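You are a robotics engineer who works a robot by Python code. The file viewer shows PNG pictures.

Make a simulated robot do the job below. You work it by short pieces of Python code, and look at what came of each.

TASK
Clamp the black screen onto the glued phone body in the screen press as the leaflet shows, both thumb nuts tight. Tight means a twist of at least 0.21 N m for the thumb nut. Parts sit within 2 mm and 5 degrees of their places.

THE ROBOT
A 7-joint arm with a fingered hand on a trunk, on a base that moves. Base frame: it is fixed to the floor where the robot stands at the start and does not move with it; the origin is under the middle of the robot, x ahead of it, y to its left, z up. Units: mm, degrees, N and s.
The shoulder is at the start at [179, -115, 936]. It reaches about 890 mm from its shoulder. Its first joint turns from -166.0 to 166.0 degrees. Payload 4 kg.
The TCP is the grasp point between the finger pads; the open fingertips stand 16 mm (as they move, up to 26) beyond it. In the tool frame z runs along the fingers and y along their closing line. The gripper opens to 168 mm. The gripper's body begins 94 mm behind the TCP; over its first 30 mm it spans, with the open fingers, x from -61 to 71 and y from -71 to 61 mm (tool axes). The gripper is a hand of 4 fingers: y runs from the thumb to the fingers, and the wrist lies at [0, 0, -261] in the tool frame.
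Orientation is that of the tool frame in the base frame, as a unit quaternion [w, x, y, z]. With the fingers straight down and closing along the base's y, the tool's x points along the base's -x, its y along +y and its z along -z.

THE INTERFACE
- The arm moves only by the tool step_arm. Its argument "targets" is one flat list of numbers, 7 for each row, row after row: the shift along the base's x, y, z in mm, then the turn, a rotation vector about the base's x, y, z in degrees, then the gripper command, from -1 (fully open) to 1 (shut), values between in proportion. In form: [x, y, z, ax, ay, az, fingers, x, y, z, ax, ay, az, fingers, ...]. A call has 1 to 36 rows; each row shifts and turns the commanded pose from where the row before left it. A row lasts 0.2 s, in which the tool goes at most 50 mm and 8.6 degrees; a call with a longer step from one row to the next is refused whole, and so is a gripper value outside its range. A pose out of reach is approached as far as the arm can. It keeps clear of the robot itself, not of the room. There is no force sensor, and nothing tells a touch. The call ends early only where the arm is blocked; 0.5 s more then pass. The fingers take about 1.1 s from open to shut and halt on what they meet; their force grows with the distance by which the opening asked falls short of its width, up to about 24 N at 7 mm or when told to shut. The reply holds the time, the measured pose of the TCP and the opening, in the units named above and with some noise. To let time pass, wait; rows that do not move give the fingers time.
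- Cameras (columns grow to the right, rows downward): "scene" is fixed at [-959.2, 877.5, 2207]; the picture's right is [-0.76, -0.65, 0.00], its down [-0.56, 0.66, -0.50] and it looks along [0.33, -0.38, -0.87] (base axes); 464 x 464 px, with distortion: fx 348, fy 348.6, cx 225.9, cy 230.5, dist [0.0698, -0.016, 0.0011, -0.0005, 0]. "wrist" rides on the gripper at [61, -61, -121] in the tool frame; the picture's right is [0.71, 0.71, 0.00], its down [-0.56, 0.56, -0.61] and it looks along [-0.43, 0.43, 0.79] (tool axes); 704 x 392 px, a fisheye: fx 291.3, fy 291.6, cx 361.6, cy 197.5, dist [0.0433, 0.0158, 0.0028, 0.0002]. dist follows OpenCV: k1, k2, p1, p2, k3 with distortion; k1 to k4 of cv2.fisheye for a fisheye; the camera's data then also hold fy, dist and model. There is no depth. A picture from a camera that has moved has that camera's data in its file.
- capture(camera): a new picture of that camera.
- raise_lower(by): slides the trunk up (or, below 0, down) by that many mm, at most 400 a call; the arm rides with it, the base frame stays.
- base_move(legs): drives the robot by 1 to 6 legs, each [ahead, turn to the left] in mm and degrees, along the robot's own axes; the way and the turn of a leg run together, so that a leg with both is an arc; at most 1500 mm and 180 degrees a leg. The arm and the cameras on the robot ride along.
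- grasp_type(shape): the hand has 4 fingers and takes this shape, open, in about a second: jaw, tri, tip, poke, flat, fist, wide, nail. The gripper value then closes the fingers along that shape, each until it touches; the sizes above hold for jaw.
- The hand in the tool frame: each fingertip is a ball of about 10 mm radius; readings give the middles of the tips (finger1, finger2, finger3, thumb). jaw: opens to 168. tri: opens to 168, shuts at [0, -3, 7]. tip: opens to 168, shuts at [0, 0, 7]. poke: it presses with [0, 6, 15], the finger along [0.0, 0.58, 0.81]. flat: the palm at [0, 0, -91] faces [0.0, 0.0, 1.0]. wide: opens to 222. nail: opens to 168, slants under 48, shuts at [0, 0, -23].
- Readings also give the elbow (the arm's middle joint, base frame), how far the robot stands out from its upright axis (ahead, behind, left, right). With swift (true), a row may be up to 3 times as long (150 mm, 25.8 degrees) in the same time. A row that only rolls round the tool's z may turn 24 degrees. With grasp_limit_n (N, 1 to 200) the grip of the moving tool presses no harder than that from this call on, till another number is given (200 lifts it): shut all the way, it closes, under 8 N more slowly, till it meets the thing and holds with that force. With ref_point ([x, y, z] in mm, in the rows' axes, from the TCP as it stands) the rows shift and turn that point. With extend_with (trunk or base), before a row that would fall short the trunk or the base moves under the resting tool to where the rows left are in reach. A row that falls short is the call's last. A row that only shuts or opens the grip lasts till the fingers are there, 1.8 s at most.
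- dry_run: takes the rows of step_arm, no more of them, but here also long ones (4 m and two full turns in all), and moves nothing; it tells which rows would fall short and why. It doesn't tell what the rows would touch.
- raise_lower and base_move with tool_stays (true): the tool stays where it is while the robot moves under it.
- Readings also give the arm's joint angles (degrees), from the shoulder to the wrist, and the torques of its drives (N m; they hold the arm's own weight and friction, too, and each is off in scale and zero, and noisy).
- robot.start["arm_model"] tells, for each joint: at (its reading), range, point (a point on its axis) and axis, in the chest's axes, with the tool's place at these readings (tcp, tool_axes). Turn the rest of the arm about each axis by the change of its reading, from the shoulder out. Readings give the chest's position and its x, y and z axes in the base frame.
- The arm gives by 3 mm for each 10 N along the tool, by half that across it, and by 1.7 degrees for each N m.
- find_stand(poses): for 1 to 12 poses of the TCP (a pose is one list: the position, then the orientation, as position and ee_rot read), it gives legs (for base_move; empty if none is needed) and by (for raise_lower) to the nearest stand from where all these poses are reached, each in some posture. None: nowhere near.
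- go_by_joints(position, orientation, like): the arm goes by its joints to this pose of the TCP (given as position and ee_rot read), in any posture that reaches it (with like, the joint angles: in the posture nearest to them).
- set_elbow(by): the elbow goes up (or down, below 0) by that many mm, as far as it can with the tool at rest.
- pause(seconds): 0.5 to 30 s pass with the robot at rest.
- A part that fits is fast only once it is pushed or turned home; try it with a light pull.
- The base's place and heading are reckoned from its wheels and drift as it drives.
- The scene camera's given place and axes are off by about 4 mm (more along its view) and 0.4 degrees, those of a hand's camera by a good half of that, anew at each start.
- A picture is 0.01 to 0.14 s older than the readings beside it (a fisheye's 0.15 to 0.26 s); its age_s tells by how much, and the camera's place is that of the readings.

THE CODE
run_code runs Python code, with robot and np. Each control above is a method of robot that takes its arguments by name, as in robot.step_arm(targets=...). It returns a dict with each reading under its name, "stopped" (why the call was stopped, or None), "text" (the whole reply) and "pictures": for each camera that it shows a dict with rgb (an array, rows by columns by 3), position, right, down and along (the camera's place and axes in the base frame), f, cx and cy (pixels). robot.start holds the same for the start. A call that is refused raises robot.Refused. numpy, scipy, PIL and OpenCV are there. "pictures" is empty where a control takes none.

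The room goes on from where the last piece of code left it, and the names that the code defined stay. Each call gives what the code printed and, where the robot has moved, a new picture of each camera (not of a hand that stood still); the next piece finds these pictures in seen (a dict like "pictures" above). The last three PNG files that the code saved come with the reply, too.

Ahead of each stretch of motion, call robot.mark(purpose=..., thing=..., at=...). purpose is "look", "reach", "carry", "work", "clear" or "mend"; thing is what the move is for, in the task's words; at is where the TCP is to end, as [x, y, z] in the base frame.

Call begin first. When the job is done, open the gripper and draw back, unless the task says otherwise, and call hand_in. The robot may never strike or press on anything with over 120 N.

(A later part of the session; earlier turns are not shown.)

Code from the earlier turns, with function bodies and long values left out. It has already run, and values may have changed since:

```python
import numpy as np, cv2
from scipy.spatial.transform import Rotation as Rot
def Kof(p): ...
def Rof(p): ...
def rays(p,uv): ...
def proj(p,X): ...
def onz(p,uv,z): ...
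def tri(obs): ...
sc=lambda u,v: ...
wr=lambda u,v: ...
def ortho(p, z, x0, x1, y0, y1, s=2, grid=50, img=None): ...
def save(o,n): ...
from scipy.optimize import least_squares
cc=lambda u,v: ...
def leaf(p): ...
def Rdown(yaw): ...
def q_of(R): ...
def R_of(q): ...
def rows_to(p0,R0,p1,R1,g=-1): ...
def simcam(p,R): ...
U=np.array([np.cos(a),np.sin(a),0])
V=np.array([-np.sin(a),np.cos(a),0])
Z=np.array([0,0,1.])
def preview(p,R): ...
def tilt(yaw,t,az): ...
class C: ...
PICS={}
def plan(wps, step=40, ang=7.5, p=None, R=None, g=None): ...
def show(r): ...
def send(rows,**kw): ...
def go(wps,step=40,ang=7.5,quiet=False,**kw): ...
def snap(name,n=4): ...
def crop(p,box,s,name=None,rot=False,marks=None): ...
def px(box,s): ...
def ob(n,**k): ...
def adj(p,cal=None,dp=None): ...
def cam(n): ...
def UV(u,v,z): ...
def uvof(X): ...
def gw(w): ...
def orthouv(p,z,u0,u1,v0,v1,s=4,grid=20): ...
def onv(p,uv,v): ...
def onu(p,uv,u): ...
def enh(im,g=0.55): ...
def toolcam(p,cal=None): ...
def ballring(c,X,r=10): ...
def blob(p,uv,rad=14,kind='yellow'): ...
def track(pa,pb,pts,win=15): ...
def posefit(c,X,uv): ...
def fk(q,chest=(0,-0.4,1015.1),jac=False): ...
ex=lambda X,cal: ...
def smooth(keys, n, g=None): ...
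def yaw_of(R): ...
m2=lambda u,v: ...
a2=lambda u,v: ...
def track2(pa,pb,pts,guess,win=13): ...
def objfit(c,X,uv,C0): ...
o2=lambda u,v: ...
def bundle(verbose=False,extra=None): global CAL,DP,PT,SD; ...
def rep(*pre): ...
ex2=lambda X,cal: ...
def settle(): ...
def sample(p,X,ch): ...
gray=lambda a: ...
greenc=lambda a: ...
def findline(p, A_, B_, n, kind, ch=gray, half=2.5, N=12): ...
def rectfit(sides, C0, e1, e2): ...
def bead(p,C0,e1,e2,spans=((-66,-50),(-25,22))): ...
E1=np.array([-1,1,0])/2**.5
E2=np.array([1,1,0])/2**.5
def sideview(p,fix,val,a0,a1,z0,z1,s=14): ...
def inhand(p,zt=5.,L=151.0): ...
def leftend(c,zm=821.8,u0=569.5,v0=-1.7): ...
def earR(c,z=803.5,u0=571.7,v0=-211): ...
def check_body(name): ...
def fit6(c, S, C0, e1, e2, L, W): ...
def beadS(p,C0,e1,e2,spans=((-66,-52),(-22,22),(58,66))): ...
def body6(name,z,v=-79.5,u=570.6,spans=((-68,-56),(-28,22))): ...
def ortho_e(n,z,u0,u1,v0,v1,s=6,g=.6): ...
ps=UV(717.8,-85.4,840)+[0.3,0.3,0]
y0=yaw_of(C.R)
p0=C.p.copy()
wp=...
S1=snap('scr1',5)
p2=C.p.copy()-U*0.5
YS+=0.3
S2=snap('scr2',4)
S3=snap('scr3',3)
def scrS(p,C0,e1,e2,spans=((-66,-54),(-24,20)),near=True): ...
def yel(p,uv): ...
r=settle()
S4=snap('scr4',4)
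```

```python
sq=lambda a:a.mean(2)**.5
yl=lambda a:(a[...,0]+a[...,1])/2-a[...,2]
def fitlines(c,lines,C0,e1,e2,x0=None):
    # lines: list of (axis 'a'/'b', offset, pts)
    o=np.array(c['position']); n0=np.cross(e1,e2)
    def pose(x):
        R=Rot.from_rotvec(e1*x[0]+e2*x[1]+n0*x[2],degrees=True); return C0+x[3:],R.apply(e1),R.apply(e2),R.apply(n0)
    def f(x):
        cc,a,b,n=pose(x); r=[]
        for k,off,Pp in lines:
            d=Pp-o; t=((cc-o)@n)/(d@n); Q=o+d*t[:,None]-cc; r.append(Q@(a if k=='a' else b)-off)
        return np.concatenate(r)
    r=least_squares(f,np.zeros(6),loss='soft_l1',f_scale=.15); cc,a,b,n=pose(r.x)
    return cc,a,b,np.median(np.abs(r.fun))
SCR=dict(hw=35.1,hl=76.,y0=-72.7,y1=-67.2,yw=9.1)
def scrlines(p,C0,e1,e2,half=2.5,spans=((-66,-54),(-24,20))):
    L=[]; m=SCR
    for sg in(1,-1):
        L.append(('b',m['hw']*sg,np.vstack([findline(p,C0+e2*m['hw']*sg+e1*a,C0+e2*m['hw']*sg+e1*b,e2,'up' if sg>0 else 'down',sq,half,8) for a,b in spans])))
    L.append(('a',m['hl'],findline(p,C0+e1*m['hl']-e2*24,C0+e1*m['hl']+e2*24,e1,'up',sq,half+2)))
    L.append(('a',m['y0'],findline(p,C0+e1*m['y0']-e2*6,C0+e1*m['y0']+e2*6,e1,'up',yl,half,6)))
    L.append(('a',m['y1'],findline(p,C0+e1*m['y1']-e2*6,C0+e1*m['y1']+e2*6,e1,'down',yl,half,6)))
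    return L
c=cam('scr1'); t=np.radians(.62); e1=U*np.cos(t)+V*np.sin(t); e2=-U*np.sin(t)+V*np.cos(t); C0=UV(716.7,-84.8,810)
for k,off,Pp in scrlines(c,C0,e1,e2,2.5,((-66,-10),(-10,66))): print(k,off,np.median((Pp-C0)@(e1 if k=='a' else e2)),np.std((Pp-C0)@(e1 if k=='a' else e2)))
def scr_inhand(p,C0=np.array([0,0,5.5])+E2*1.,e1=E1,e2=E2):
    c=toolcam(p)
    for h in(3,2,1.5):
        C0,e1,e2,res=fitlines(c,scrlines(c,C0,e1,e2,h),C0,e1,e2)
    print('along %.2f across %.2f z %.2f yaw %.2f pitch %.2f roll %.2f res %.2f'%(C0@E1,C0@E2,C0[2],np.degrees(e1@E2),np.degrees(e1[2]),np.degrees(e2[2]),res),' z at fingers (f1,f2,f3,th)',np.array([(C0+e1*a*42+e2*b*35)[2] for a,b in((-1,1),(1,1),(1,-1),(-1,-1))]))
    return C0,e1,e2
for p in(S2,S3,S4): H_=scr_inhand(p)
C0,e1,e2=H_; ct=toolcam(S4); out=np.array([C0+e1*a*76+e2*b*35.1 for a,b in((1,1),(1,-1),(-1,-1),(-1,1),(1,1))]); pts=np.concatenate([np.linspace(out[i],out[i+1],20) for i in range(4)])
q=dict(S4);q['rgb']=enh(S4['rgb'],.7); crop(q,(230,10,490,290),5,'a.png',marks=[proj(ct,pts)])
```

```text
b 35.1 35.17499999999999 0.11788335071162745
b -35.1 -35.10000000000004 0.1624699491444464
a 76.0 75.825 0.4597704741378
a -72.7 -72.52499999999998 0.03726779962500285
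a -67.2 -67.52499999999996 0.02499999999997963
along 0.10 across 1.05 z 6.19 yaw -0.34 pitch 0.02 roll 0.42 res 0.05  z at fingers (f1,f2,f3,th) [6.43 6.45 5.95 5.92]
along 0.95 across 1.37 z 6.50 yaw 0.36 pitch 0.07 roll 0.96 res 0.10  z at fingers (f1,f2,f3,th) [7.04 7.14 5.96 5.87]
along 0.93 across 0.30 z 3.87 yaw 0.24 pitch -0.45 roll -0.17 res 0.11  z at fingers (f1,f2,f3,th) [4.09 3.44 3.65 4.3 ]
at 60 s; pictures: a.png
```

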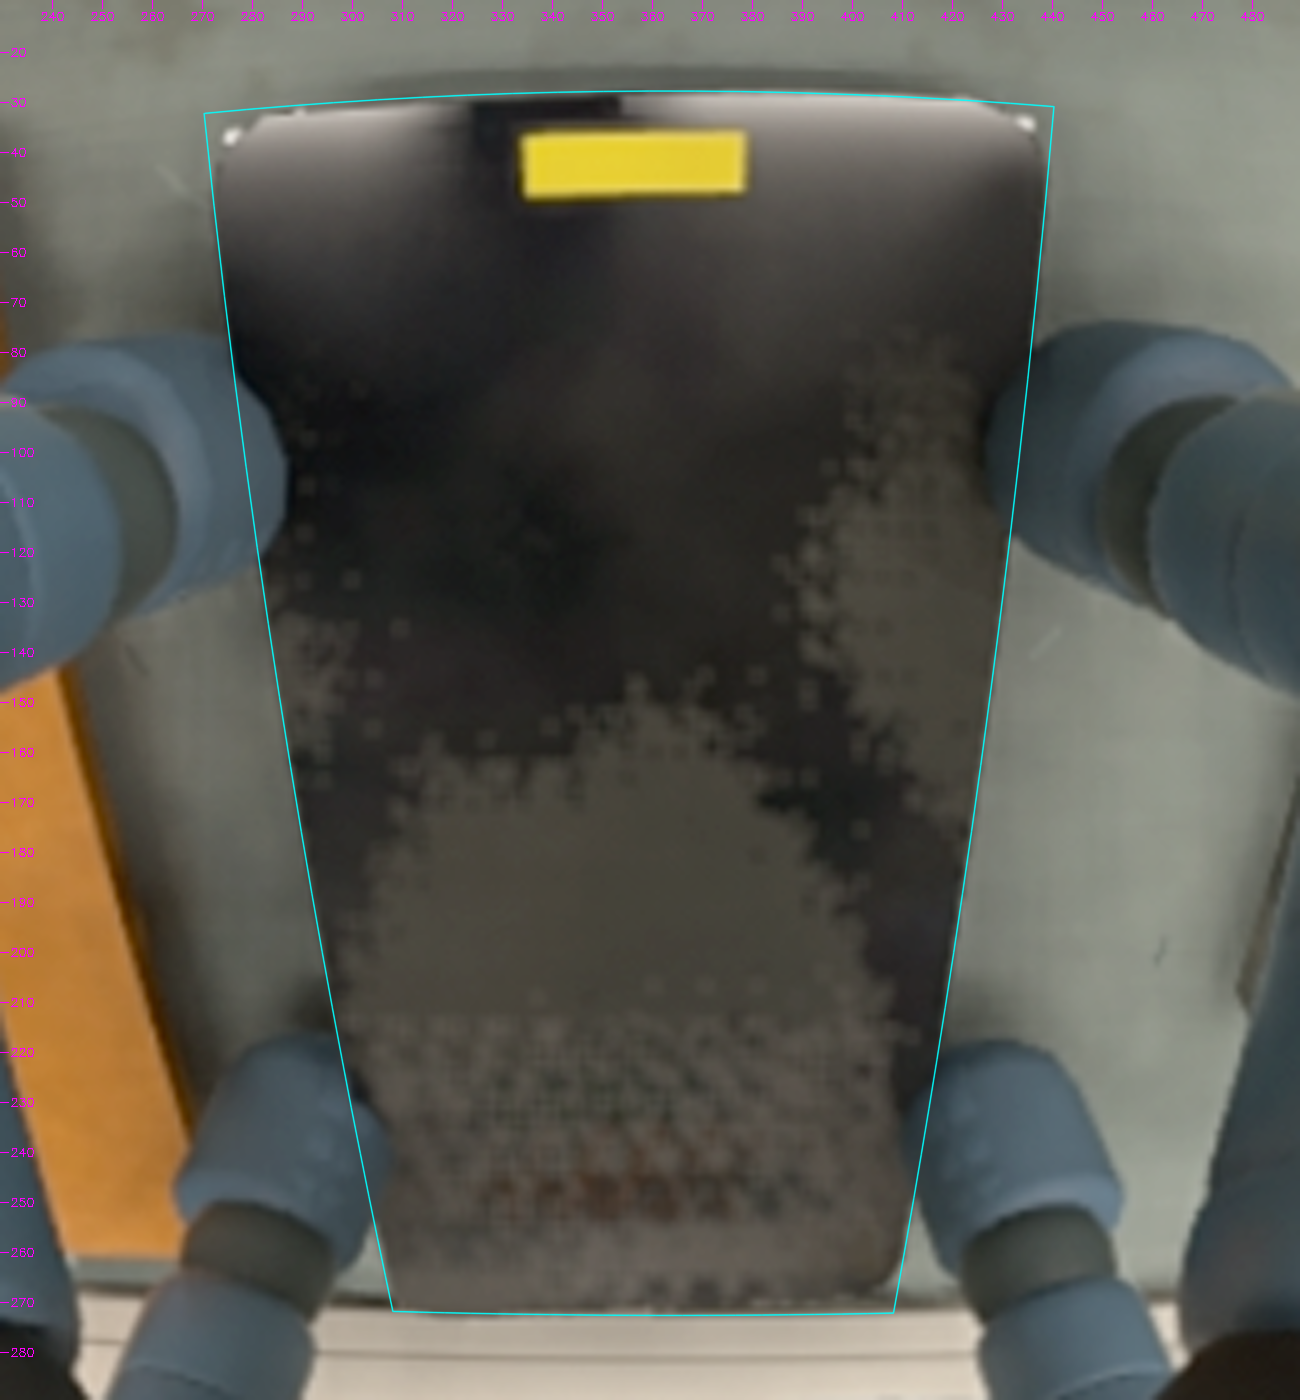

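```python
save(np.vstack([enh(crop(S4,(275,205,445,290),9),.6),enh(crop(S4,(262,20,432+20,125),8),.6)[:,:1530]if False else np.pad(enh(crop(S4,(262,20,452,125),8),.6),((0,0),(0,10),(0,0)))]),'a.png')
```

```text
at 60 s; pictures: a.png
```

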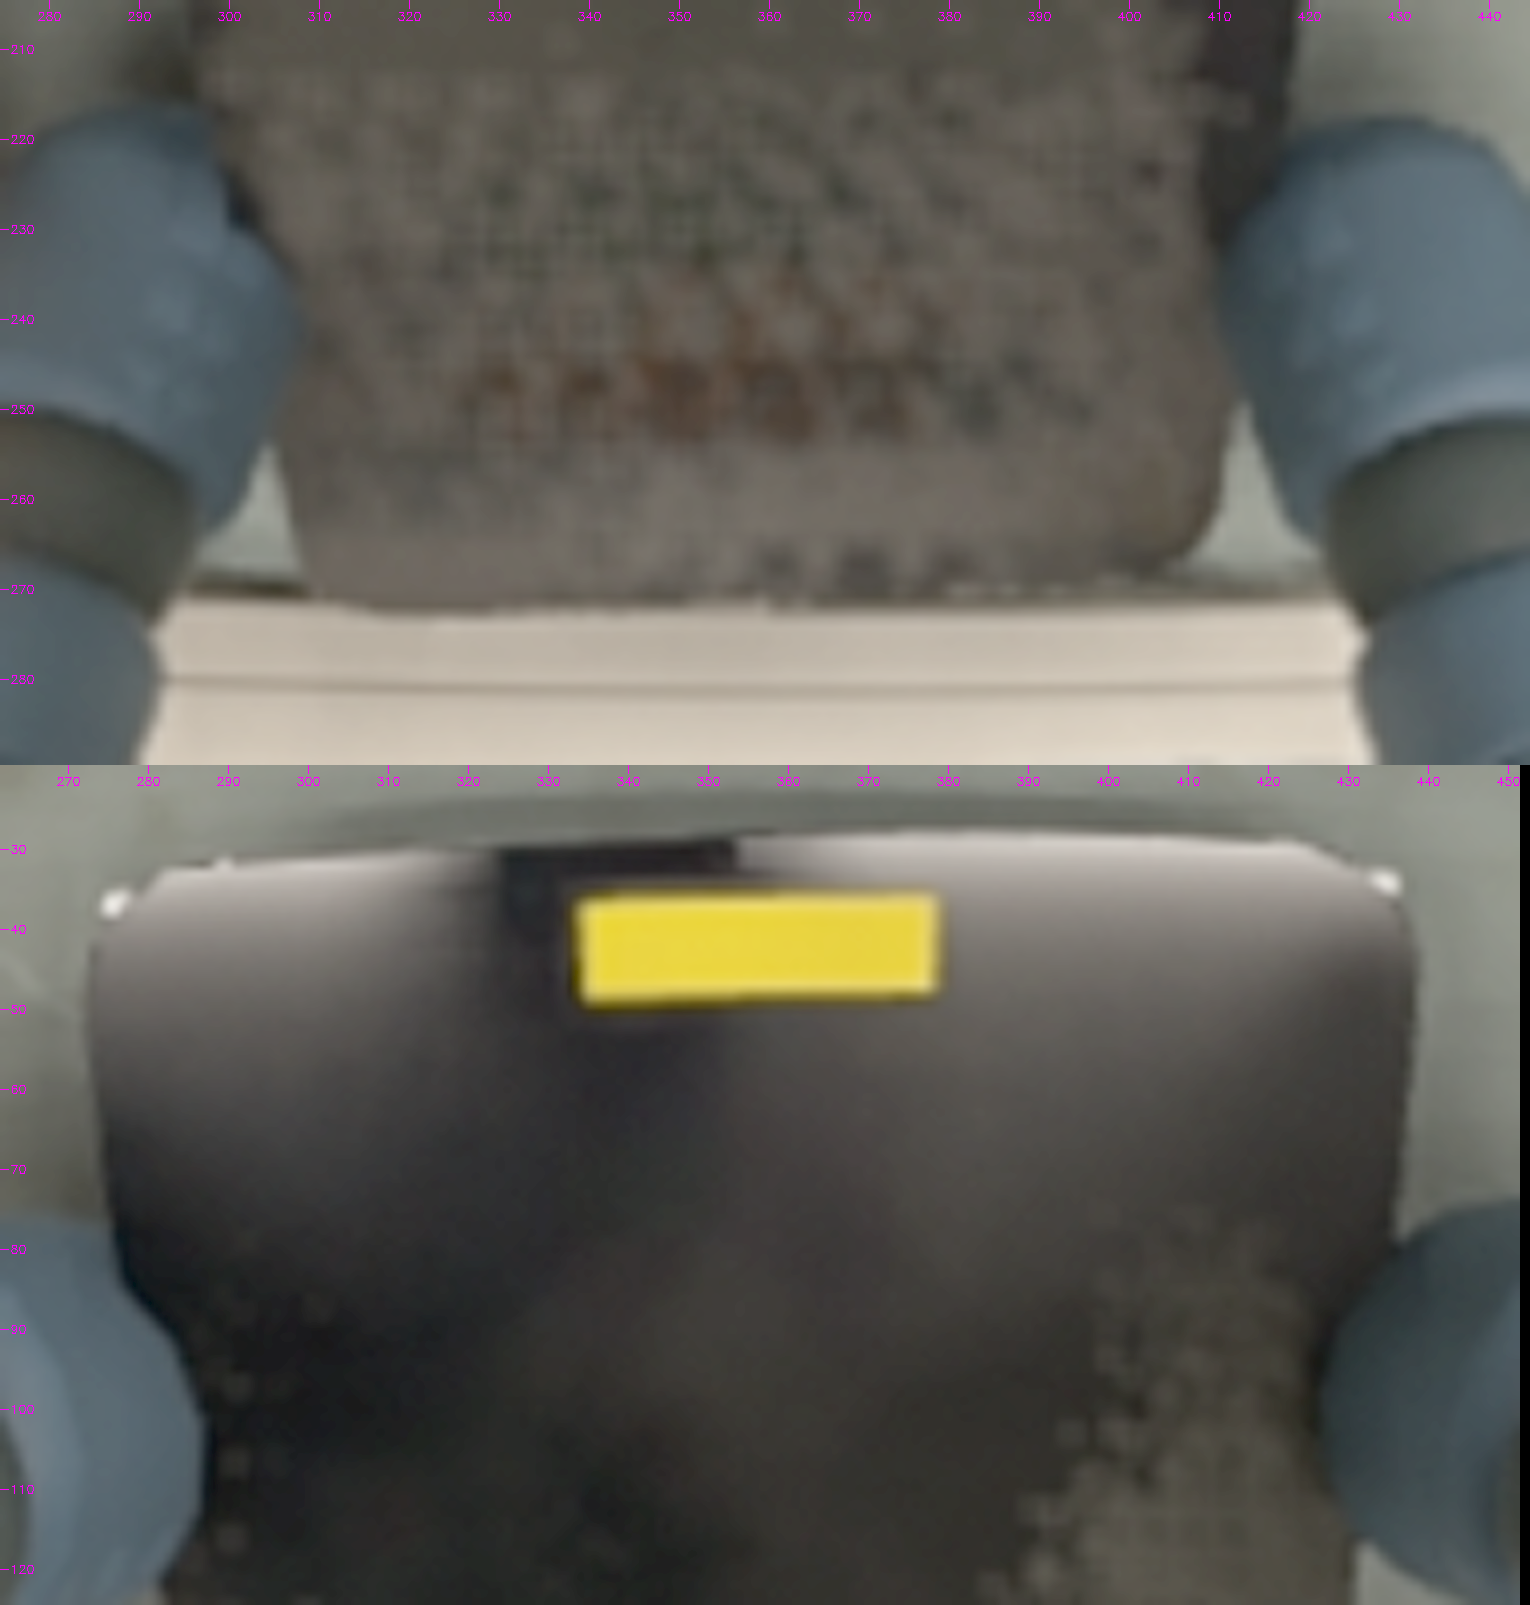

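```python
ct=toolcam(S4); C0,e1,e2=H_
L=scrlines(ct,C0,e1,e2,2); L[2]=('a',75.9,onz(ct,[(318,272.6),(326,272.8),(340,272.0),(360,270.9),(380,269.9),(390,269.3),(397,268.7)]*2,5))
SCR.update(y0=-72.5,y1=-67.5,hl=75.9)
L[3]=('a',-72.5,L[3][2]);L[4]=('a',-67.5,L[4][2])
C0,e1,e2,res=fitlines(ct,L,C0,e1,e2)
print('along %.2f across %.2f z %.2f yaw %.2f pitch %.2f roll %.2f res %.2f'%(C0@E1,C0@E2,C0[2],np.degrees(e1@E2),np.degrees(e1[2]),np.degrees(e2[2]),res),' z at fingers (f1,f2,f3,th)',np.array([(C0+e1*a*42+e2*b*35)[2] for a,b in((-1,1),(1,1),(1,-1),(-1,-1))]))
H4=(C0,e1,e2)
```

```text
along 0.88 across 0.99 z 4.23 yaw 0.25 pitch 0.20 roll 3.76 res 0.06  z at fingers (f1,f2,f3,th) [6.39 6.67 2.08 1.79]
at 60 s; pictures: none, as the robot has not moved
```

```python
r=go([(C.p+[0,0,18]-U*2,None,None,6)],quiet=True); r=settle(); show(r)
S5=snap('scr5',4); print(yel(S5,(358,40))); H5=scr_inhand(S5,*H4)
```

```text
t 62.2 pos [710.3, 120.2, 841.8] cmd [710.61 120.33 842.8 ] dRot [-0.06  0.25  0.04] w 97.5 stopped None
  tips [[58.4, 0.1, 7.1], [0.2, 58.9, 6.7], [-57.3, 0.0, 6.0], [-0.6, -58.2, 6.0]] 
  q [-9.2, -1.5, 46.5, 64.2, -0.3, 69.5, -51.4] tau [-0.15, 0.46, -19.46, -8.53, 0.08, -0.07, -0.01] chest [0.1, -0.4, 1015.9]
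(np.float64(356.1089648026686), np.float64(42.2268198688206))
along 0.91 across 0.98 z 4.31 yaw 0.23 pitch 0.06 roll 4.01 res 0.06  z at fingers (f1,f2,f3,th) [6.72 6.81 1.91 1.82]
at 62 s; pictures: scene, wrist
```

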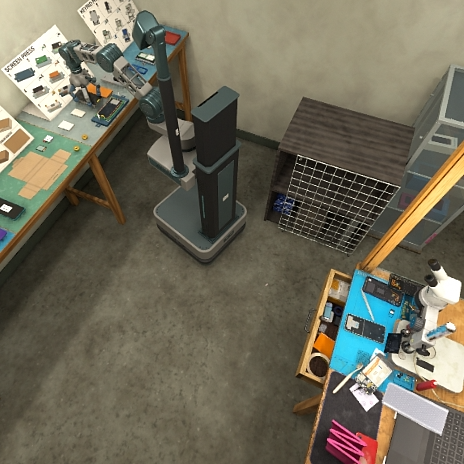

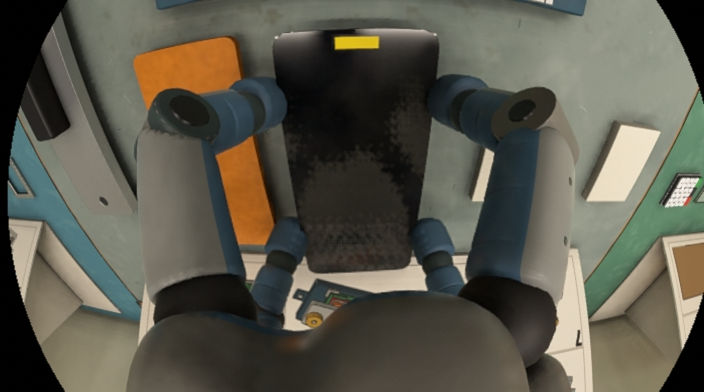

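```python
YP=-118.2
pp=np.array([569.12,85.66,841.5])+V*0.1
robot.mark(purpose='carry',thing='black screen',at=list(pp))
y0=yaw_of(C.R);p0=C.p.copy()
wp=smooth([(0,p0,y0),(0.15,p0-U*10+[0,0,20],y0-7),(0.45,UV(645,-83,876),y0-48),(0.75,pp+U*6+[0,0,26],YP+5),(0.85,pp+[0,0,13],YP),(0.94,pp+[0,0,3],YP),(1,pp,YP)],18)
r=go(wp,quiet=True); r=settle(); show(r)
S6=snap('scr6',5); print(yel(S6,(358,40)))
q=dict(S6);q['rgb']=enh(S6['rgb'],.75);crop(q,(160,0,560,310),4,'a.png')
```

```text
t 67.2 pos [568.3, 83.7, 841.0] cmd [569.09  85.76 841.5 ] dRot [0.04 0.16 0.21] w 97.0 stopped None
  tips [[58.4, 0.1, 7.1], [0.2, 58.9, 6.7], [-57.3, 0.0, 6.0], [-0.6, -58.2, 6.0]] 
  q [-21.0, 16.9, 17.0, 112.6, 0.0, 50.6, 32.2] tau [0.09, 0.47, -13.0, -7.74, -0.02, -0.1, -0.02] chest [0.1, -0.4, 1015.9]
(np.float64(356.16945104494704), np.float64(42.37439736616089))
at 67 s; pictures: scene, wrist, a.png
```

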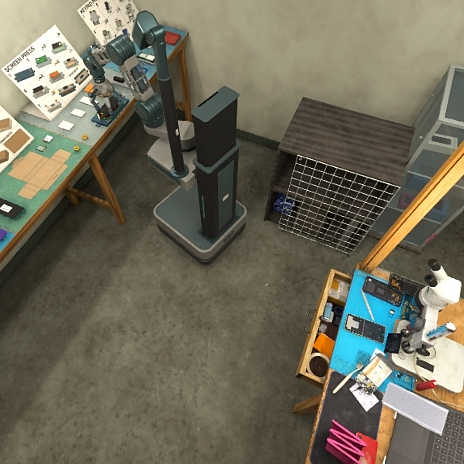

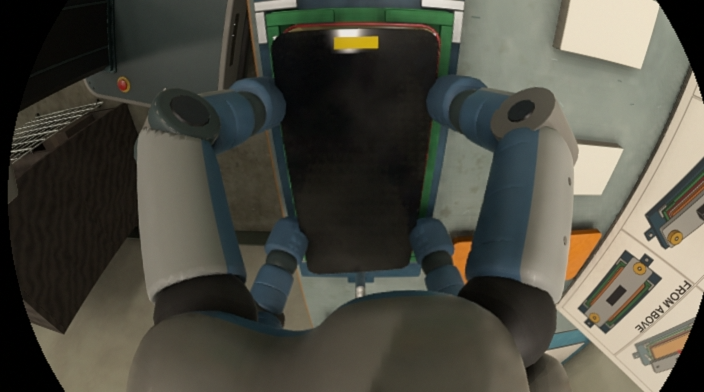

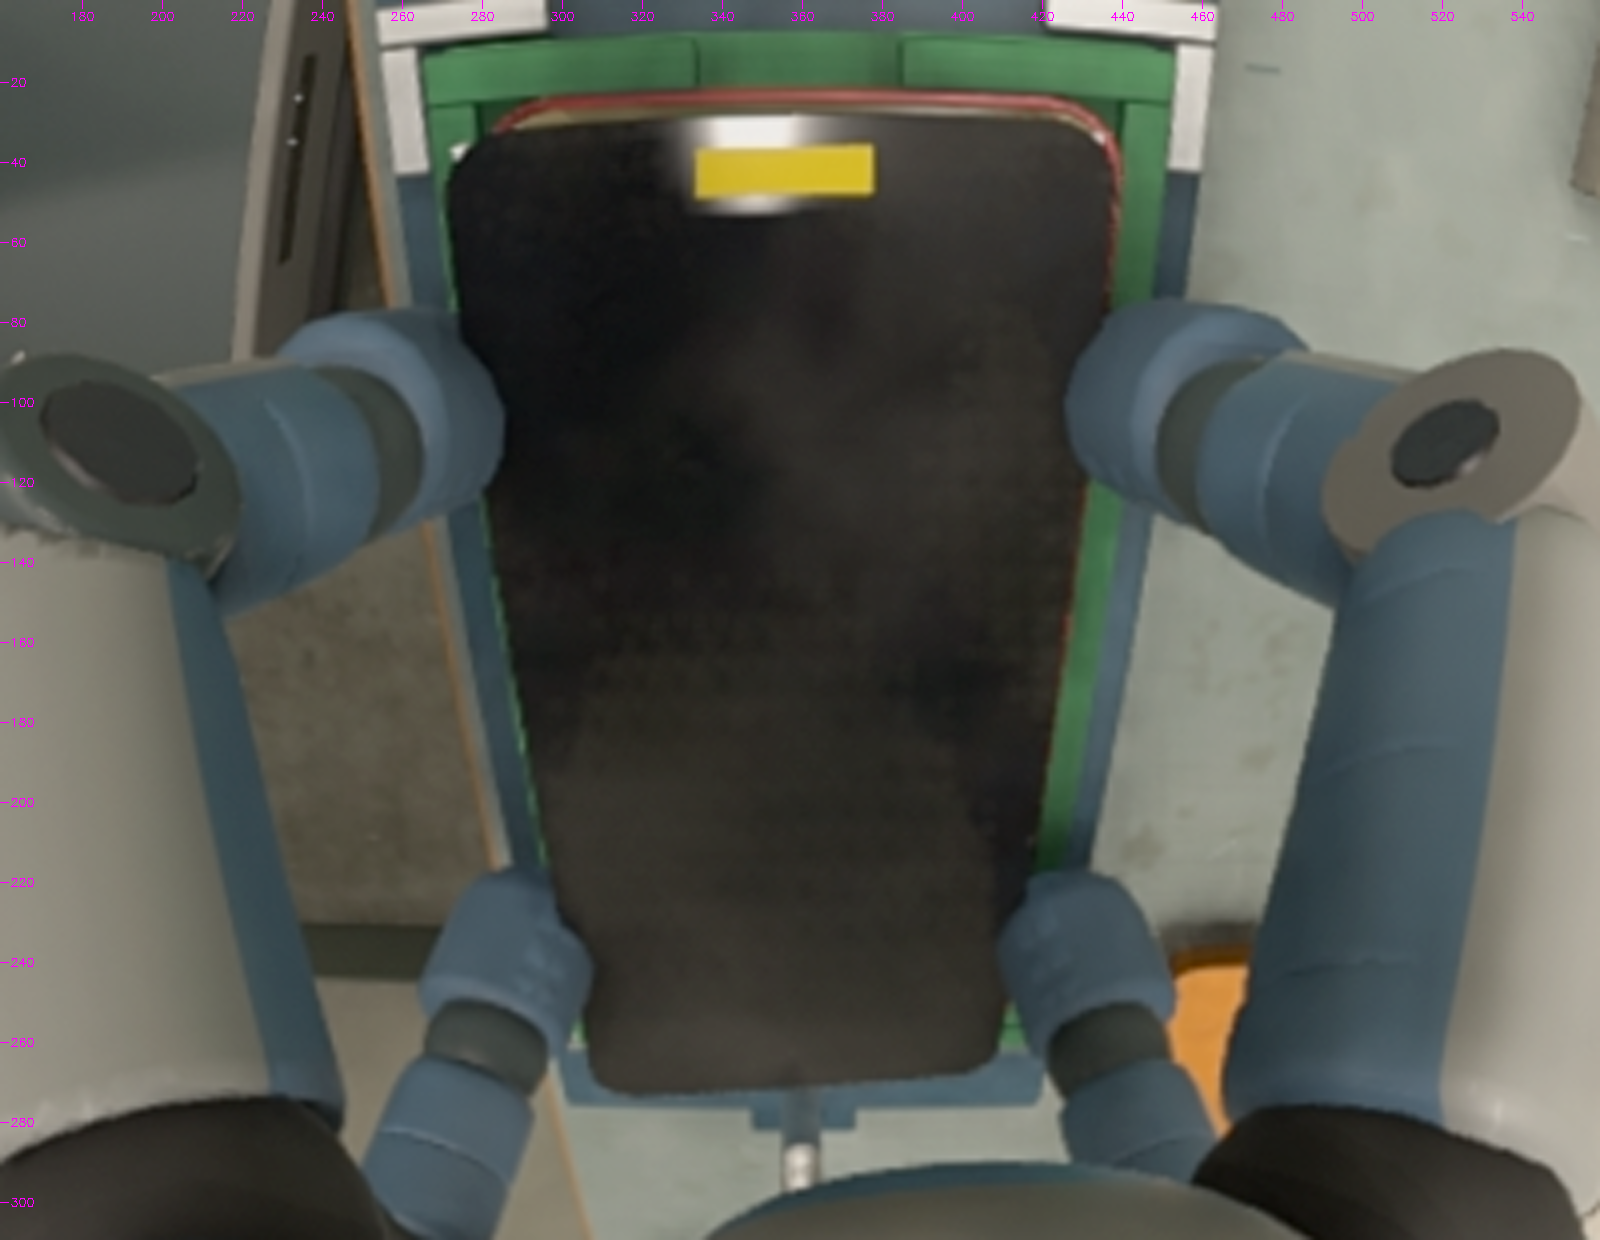

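```python
def tool2world(name):
    c=cam(name); ct=toolcam(PICS[name]); R=Rof(c).T@Rof(ct); return R,c['position']-R@ct['position']
def mouldframe(name,verbose=False):
    # mould axis in this picture's frame: (u at v=1, v of inner face, ear u)
    import io,contextlib
    with contextlib.redirect_stdout(io.StringIO()): o=leftend(cam(name),u0=570.2)
    c=cam(name); z=803.5;u0=571.7;v0=-211
    a=uvof(findline(c,UV(u0-12,v0-1,z),UV(u0-12,v0+1,z),U,'down',gray,3.5,4)).mean(0); b=uvof(findline(c,UV(u0+12,v0-1,z),UV(u0+12,v0+1,z),U,'up',gray,3.5,4)).mean(0)
    return np.array([(o['notch_near'][0]+o['notch_far'][0])/2,(o['in_near'][1]+o['in_far'][1])/2,(a[0]+b[0])/2])
m15=mouldframe('body15'); print('body15',m15,' body ends u 570.37, 571.96; centre v -78.57')
def rel(name,Hh):
    m=mouldframe(name); R,t=tool2world(name); C0,e1,e2=Hh
    Lh=uvof(R@(C0-e1*75.5)+t); Rh=uvof(R@(C0+e1*75.5)+t); d=m-m15
    bl=570.37+d[0]; br=571.96+d[0]*0.27+d[2]*0.73; bv=-78.57+d[1]
    print(name,m,'held ends',Lh,Rh,'body u',bl,br,'v',bv); e=np.array([Lh[0]-bl,Rh[0]-br,(Lh[1]+Rh[1])/2-bv]); print(' error uL,uR,v',e); return e
e=rel('scr6',H5)
c=cam('scr6'); print('red edge',uvof(findline(c,UV(555,-1,824.5),UV(585,-1,824.5),V,'down',lambda a:a[...,0]-a[...,1],3,6)).mean(0))
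c=cam('body15'); print('red edge b15',uvof(findline(c,UV(555,-1,823.5),UV(585,-1,823.5),V,'down',lambda a:a[...,0]-a[...,1],3,6)).mean(0))
```

```text
body15 [570.28  -0.6  572.51]  body ends u 570.37, 571.96; centre v -78.57
scr6 [569.81  -1.43 572.5 ] held ends [568.91  -3.82 837.16] [ 571.15 -154.81  837.1 ] body u 569.895 571.8226250000001 v -79.4075
 error uL,uR,v [-0.98 -0.67  0.09]
red edge [570.    -1.63 824.5 ]
red edge b15 [570.    -0.71 823.5 ]
at 67 s; pictures: none, as the robot has not moved
```

```python
p=C.p+U*0.8-V*0.5; p[2]=836.3; YP-=0.1
robot.mark(purpose='carry',thing='black screen',at=list(p))
r=go([(p,Rdown(YP),None,2)],quiet=True); r=settle(); show(r)
S7=snap('scr7',5); print(yel(S7,(358,40))); e=rel('scr7',H5); print(uvof(cam('scr7')['position']))
```

```text
t 68.9 pos [569.8, 84.5, 837.2] cmd [570.   85.5 836.3] dRot [-0.08  0.35  0.15] w 97.0 stopped None
  tips [[58.4, 0.1, 7.1], [0.2, 58.9, 6.7], [-57.3, 0.0, 6.0], [-0.6, -58.2, 6.0]] 
  q [-20.9, 16.8, 17.9, 112.2, 0.0, 50.2, 32.2] tau [-0.16, 0.6, -12.16, -6.97, -0.01, -0.3, -0.08] chest [-0.2, -0.4, 1015.9]
(np.float64(356.3198712344999), np.float64(42.3447377252257))
scr7 [571.27  -0.83 573.36] held ends [571.8   -3.7  833.87] [ 573.68 -154.69  833.85] body u 571.36375 572.8488124999999 v -78.80749999999999
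 error uL,uR,v [ 0.44  0.83 -0.39]
[574.1    8.15 959.4 ]
at 69 s; pictures: scene, wrist
```

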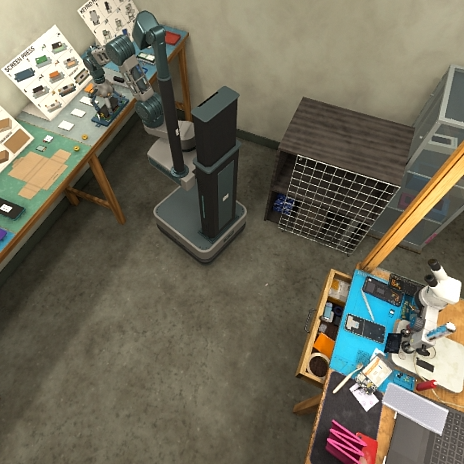

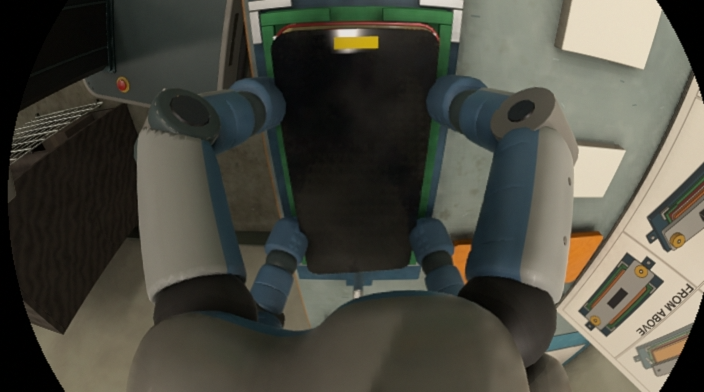

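```python
robot.mark(purpose='clear',thing='black screen',at=list(C.p))
r=go([(None,None,gw(94)),(None,None,gw(99)),(None,None,gw(103)),(None,None,gw(107)),(None,None,gw(111)),(None,None,gw(117))],quiet=True); r=settle(); show(r)
S8=snap('scr8',5)
q=dict(S8);q['rgb']=enh(S8['rgb'],.75);crop(q,(160,0,560,310),4,'a.png')
```

```text
t 71.4 pos [570.1, 85.4, 837.1] cmd [570.   85.5 836.3] dRot [0.04 0.16 0.31] w 115.5 stopped None
  tips [[68.0, 0.1, 7.2], [0.0, 68.0, 6.4], [-67.0, 0.3, 5.3], [0.1, -67.7, 5.8]] 
  q [-20.9, 16.9, 17.9, 112.3, 0.0, 49.9, 32.1] tau [-0.08, 0.45, -12.71, -7.36, -0.04, -0.08, 0.0] chest [0.0, -0.4, 1015.9]
at 71 s; pictures: scene, wrist, a.png
```

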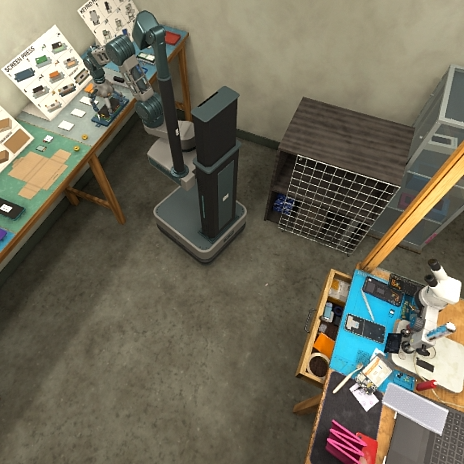

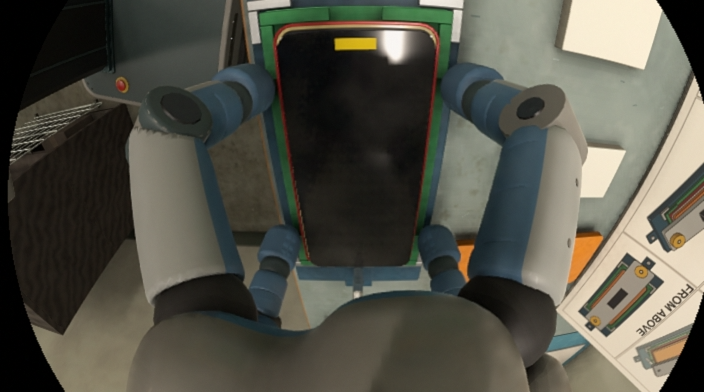

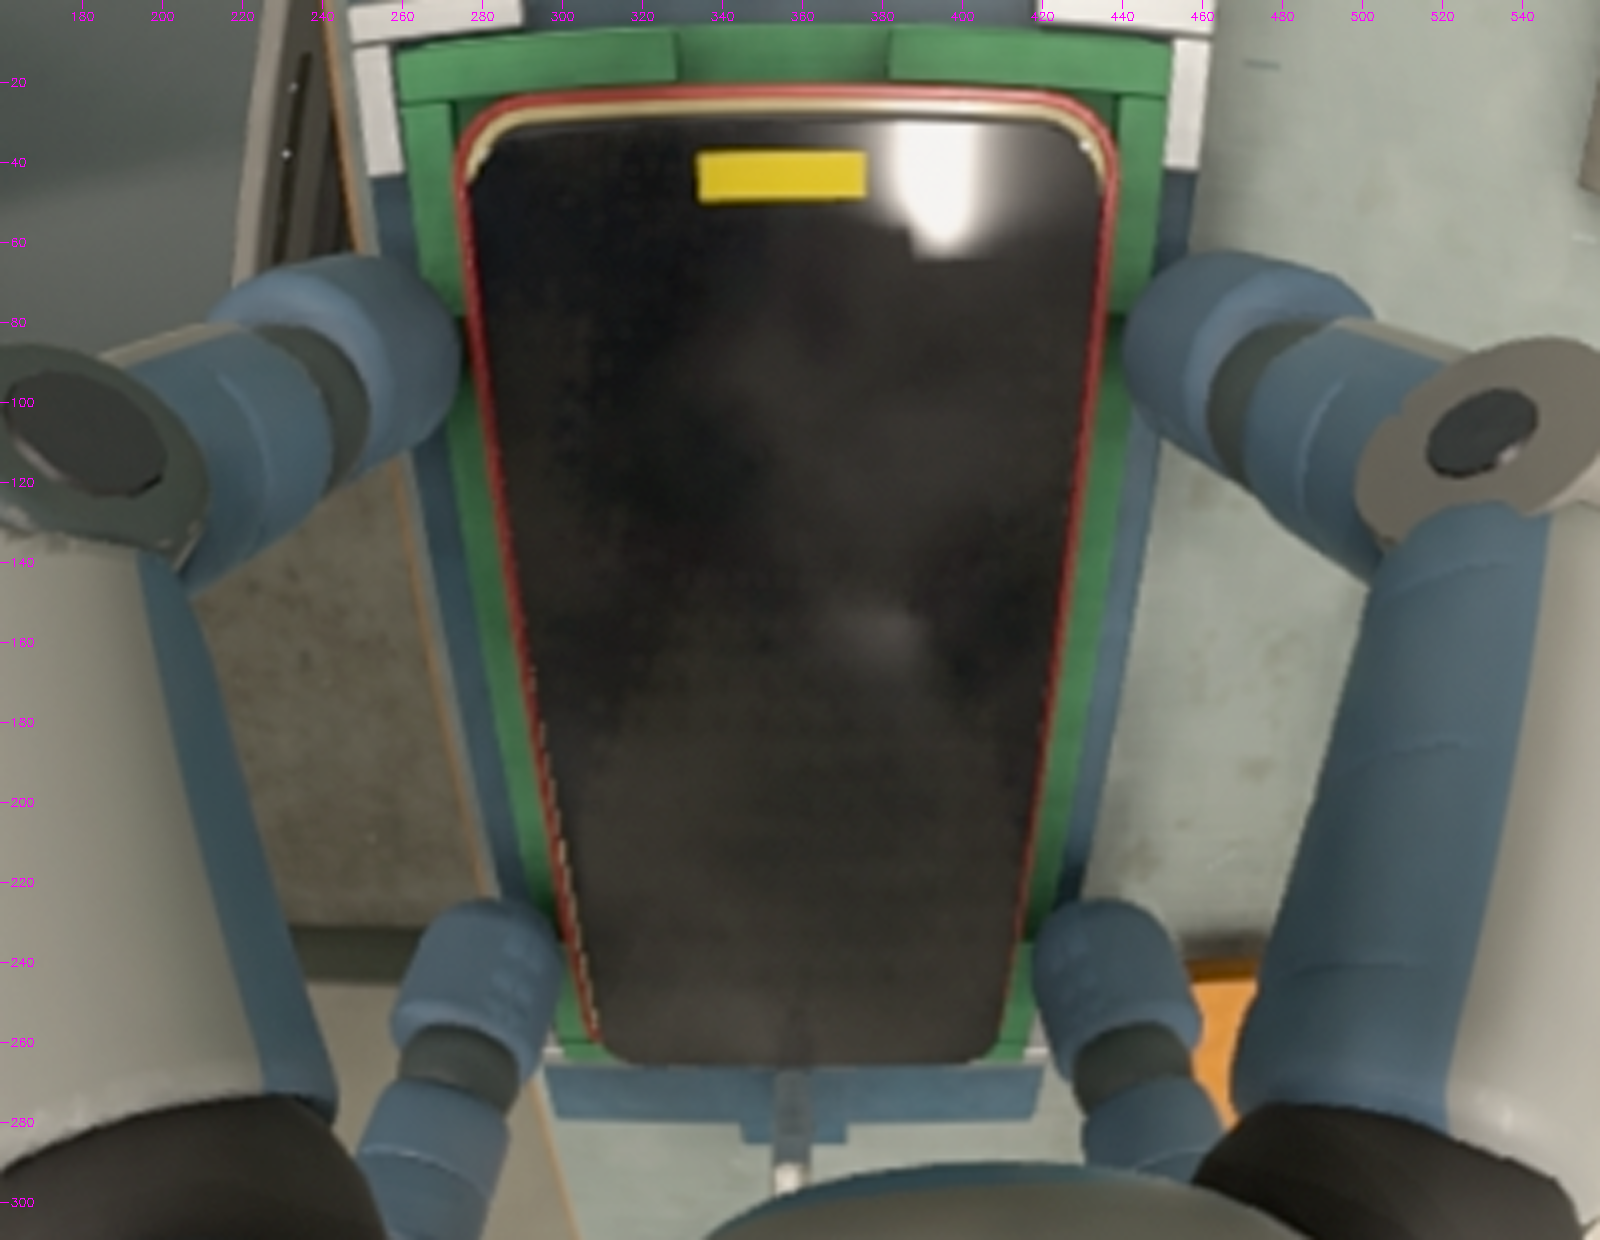

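```python
def scr_on(name,z=827.5,u=571.5,v=-80.5):
    c=cam(name); C0=UV(u,v,z); e1=-V+U*.012; e1/=np.linalg.norm(e1); e2=np.cross(Z,e1)
    for h in(2.5,1.2):
        L=[]; m=SCR
        rd=lambda a:a[...,0]**.5
        for sg in(1,-1):
            L.append(('b',m['hw']*sg,np.vstack([findline(c,C0+e2*m['hw']*sg+e1*a,C0+e2*m['hw']*sg+e1*b,e2,'up' if sg>0 else 'down',rd,min(h,1.5),8) for a,b in ((-64,-54),(-24,20),(20,36))])))
        L.append(('a',m['hl'],findline(c,C0+e1*m['hl']-e2*24,C0+e1*m['hl']+e2*24,e1,'up',lambda a:a[...,2]**.5,h+1)))
        L.append(('a',m['y0'],findline(c,C0+e1*m['y0']-e2*6,C0+e1*m['y0']+e2*6,e1,'up',yl,h,6)))
        L.append(('a',m['y1'],findline(c,C0+e1*m['y1']-e2*6,C0+e1*m['y1']+e2*6,e1,'down',yl,h,6)))
        C0,e1,e2,res=fitlines(c,L,C0,e1,e2)
    m=mouldframe(name); d=m-m15; bl=570.37+d[0]; br=571.96+d[0]*0.27+d[2]*0.73; bv=-78.57+d[1]
    Lh=uvof(C0-e1*75.5);Rh=uvof(C0+e1*75.5)
    print(name,'screen ends',Lh,Rh,'roll %.2f res %.2f'%(np.degrees(e2[2]),res),'| body u %.2f %.2f v %.2f'%(bl,br,bv),'| err',np.array([Lh[0]-bl,Rh[0]-br,(Lh[1]+Rh[1])/2-bv]))
    print('bead left',uvof(findline(c,UV(555,-3,824.8),UV(585,-3,824.8),V,'ridge',greenc,2.,6)).mean(0),'cam',uvof(c['position']))
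scr_on('scr8')
save(ortho_e('scr8',826,520,625,-170,15,8,.7),'a.png')
```

```text
scr8 screen ends [570.33  -6.3  825.82] [ 573.21 -157.27  826.36] roll 0.00 res 0.12 | body u 570.19 571.80 v -79.42 | err [ 0.14  1.41 -2.37]
bead left [570.    -4.07 824.8 ] cam [573.08   6.79 958.1 ]
at 71 s; pictures: a.png
```

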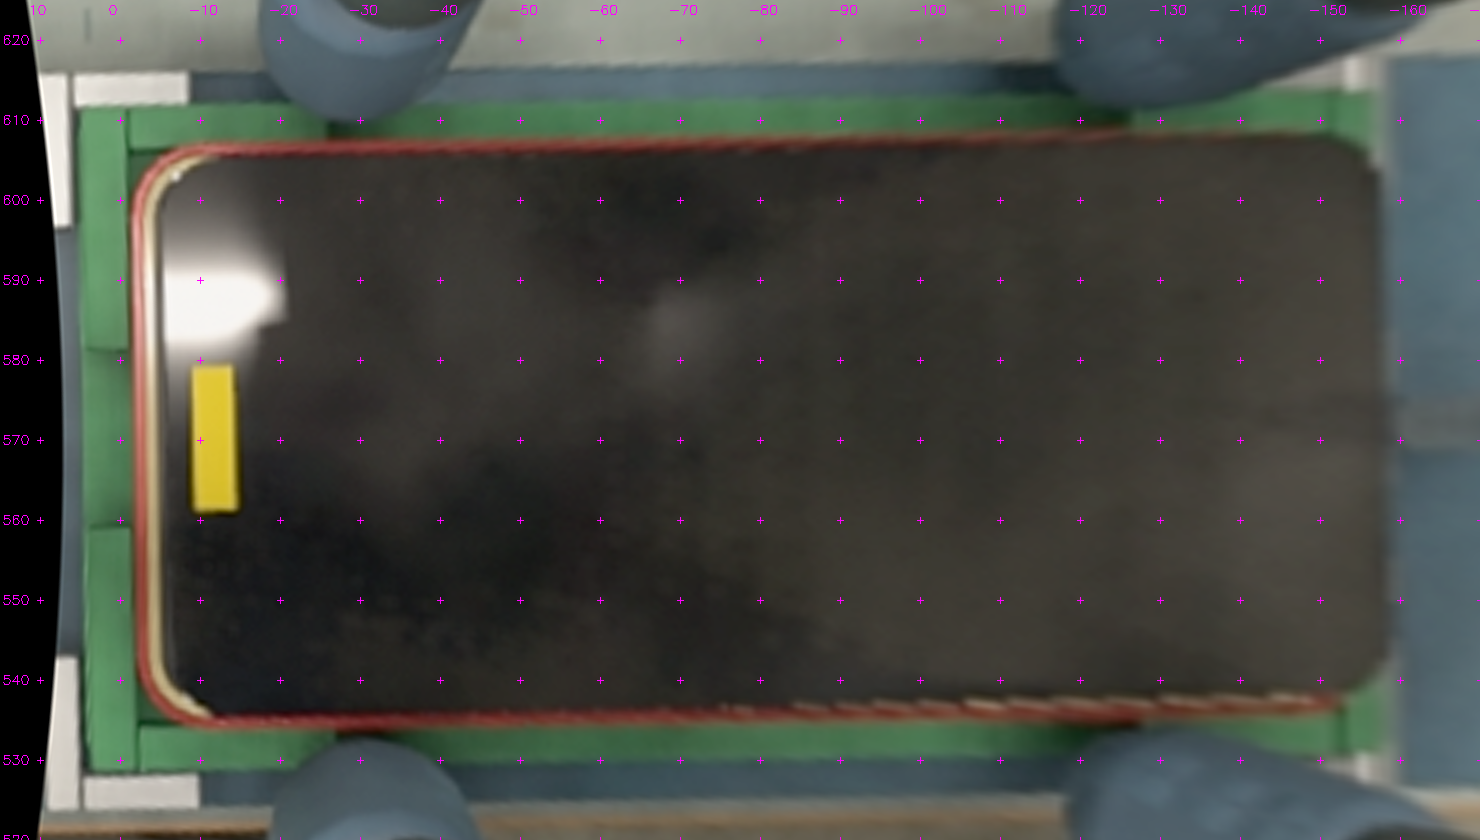

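```python
p=C.p-U*0.7; p[2]=838.8; YP-=0.15
robot.mark(purpose='mend',thing='black screen',at=list(p+V*2.3))
r=go([(p,Rdown(YP),gw(111)),(None,None,gw(95))],grasp_limit_n=3)
S9=snap('scr9',4); scr_on('scr9',826.3,571.3,-81.5)
```

```text
t 72.7 pos [570.3, 85.1, 839.4] cmd [569.33  85.3  838.8 ] dRot [ 0.06 -0.1  -0.11] w 92.6 stopped None
  tips [[55.1, -0.1, 7.6], [0.4, 55.5, 6.7], [-54.3, 0.9, 5.6], [-0.5, -56.0, 6.2]] 
  q [-21.0, 17.0, 17.4, 112.3, 0.0, 50.3, 32.6] tau [-0.11, 0.67, -11.27, -6.02, -0.01, 0.13, -0.03] chest [-0.1, -0.4, 1015.9]
scr9 screen ends [570.34  -4.43 826.4 ] [ 571.58 -155.43  826.39] roll -0.44 res 0.08 | body u 569.99 571.57 v -79.80 | err [ 0.35  0.01 -0.12]
bead left [570.    -2.67 824.8 ] cam [572.97   6.38 961.6 ]
at 73 s; pictures: scene, wrist
```

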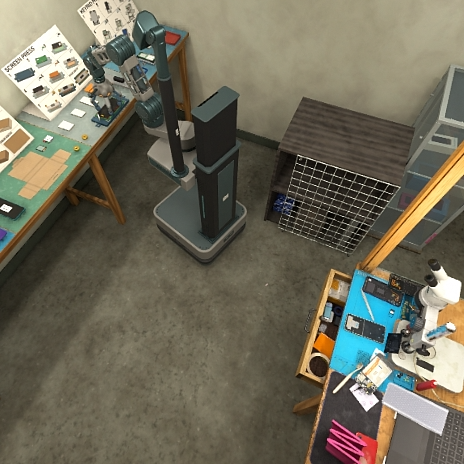

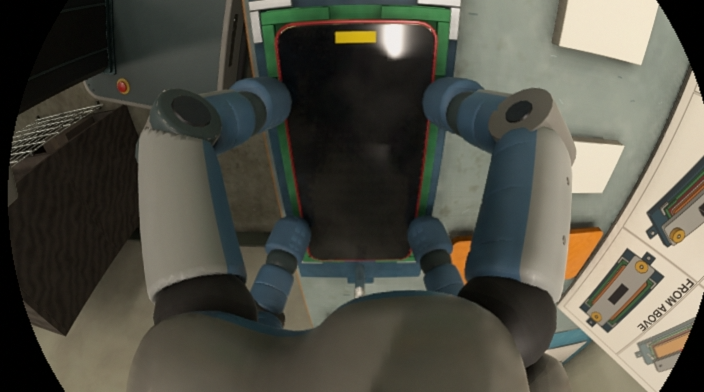

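```python
robot.mark(purpose='clear',thing='black screen',at=list(C.p+[0,0,14]))
r=go([(C.p+[0,0,6],None,None,3),(C.p+[0,0,14],None,gw(112))],quiet=True); r=settle(); show(r)
S10=snap('scr10',5); scr_on('scr10',826.3,571.0,-80)
save(ortho_e('scr10',826,520,625,-170,15,8,.7),'a.png')
save(np.hstack([ortho_e('scr1',814.5,630,810,-235,-135,6,.8),ortho_e('body2',814.5,630,810,-235,-135,6,.8)]),'b.png')
```

```text
t 74.3 pos [571.1, 84.6, 852.9] cmd [569.33  85.3  852.8 ] dRot [-0.06  0.1  -0.11] w 111.1 stopped None
  tips [[65.7, -1.1, 7.4], [0.1, 64.7, 6.6], [-64.9, -0.5, 6.4], [0.4, -64.7, 6.7]] 
  q [-20.9, 16.8, 15.9, 111.3, 0.0, 52.9, 32.6] tau [-0.03, 0.29, -12.55, -7.55, 0.01, -0.13, -0.03] chest [0.0, -0.4, 1015.9]
scr10 screen ends [570.48  -2.99 825.69] [ 571.86 -153.99  825.99] roll 0.52 res 0.16 | body u 570.36 571.81 v -79.17 | err [0.12 0.05 0.68]
bead left [570.    -2.12 824.8 ] cam [573.82   8.21 974.6 ]
at 74 s; pictures: scene, wrist, a.png, b.png
```

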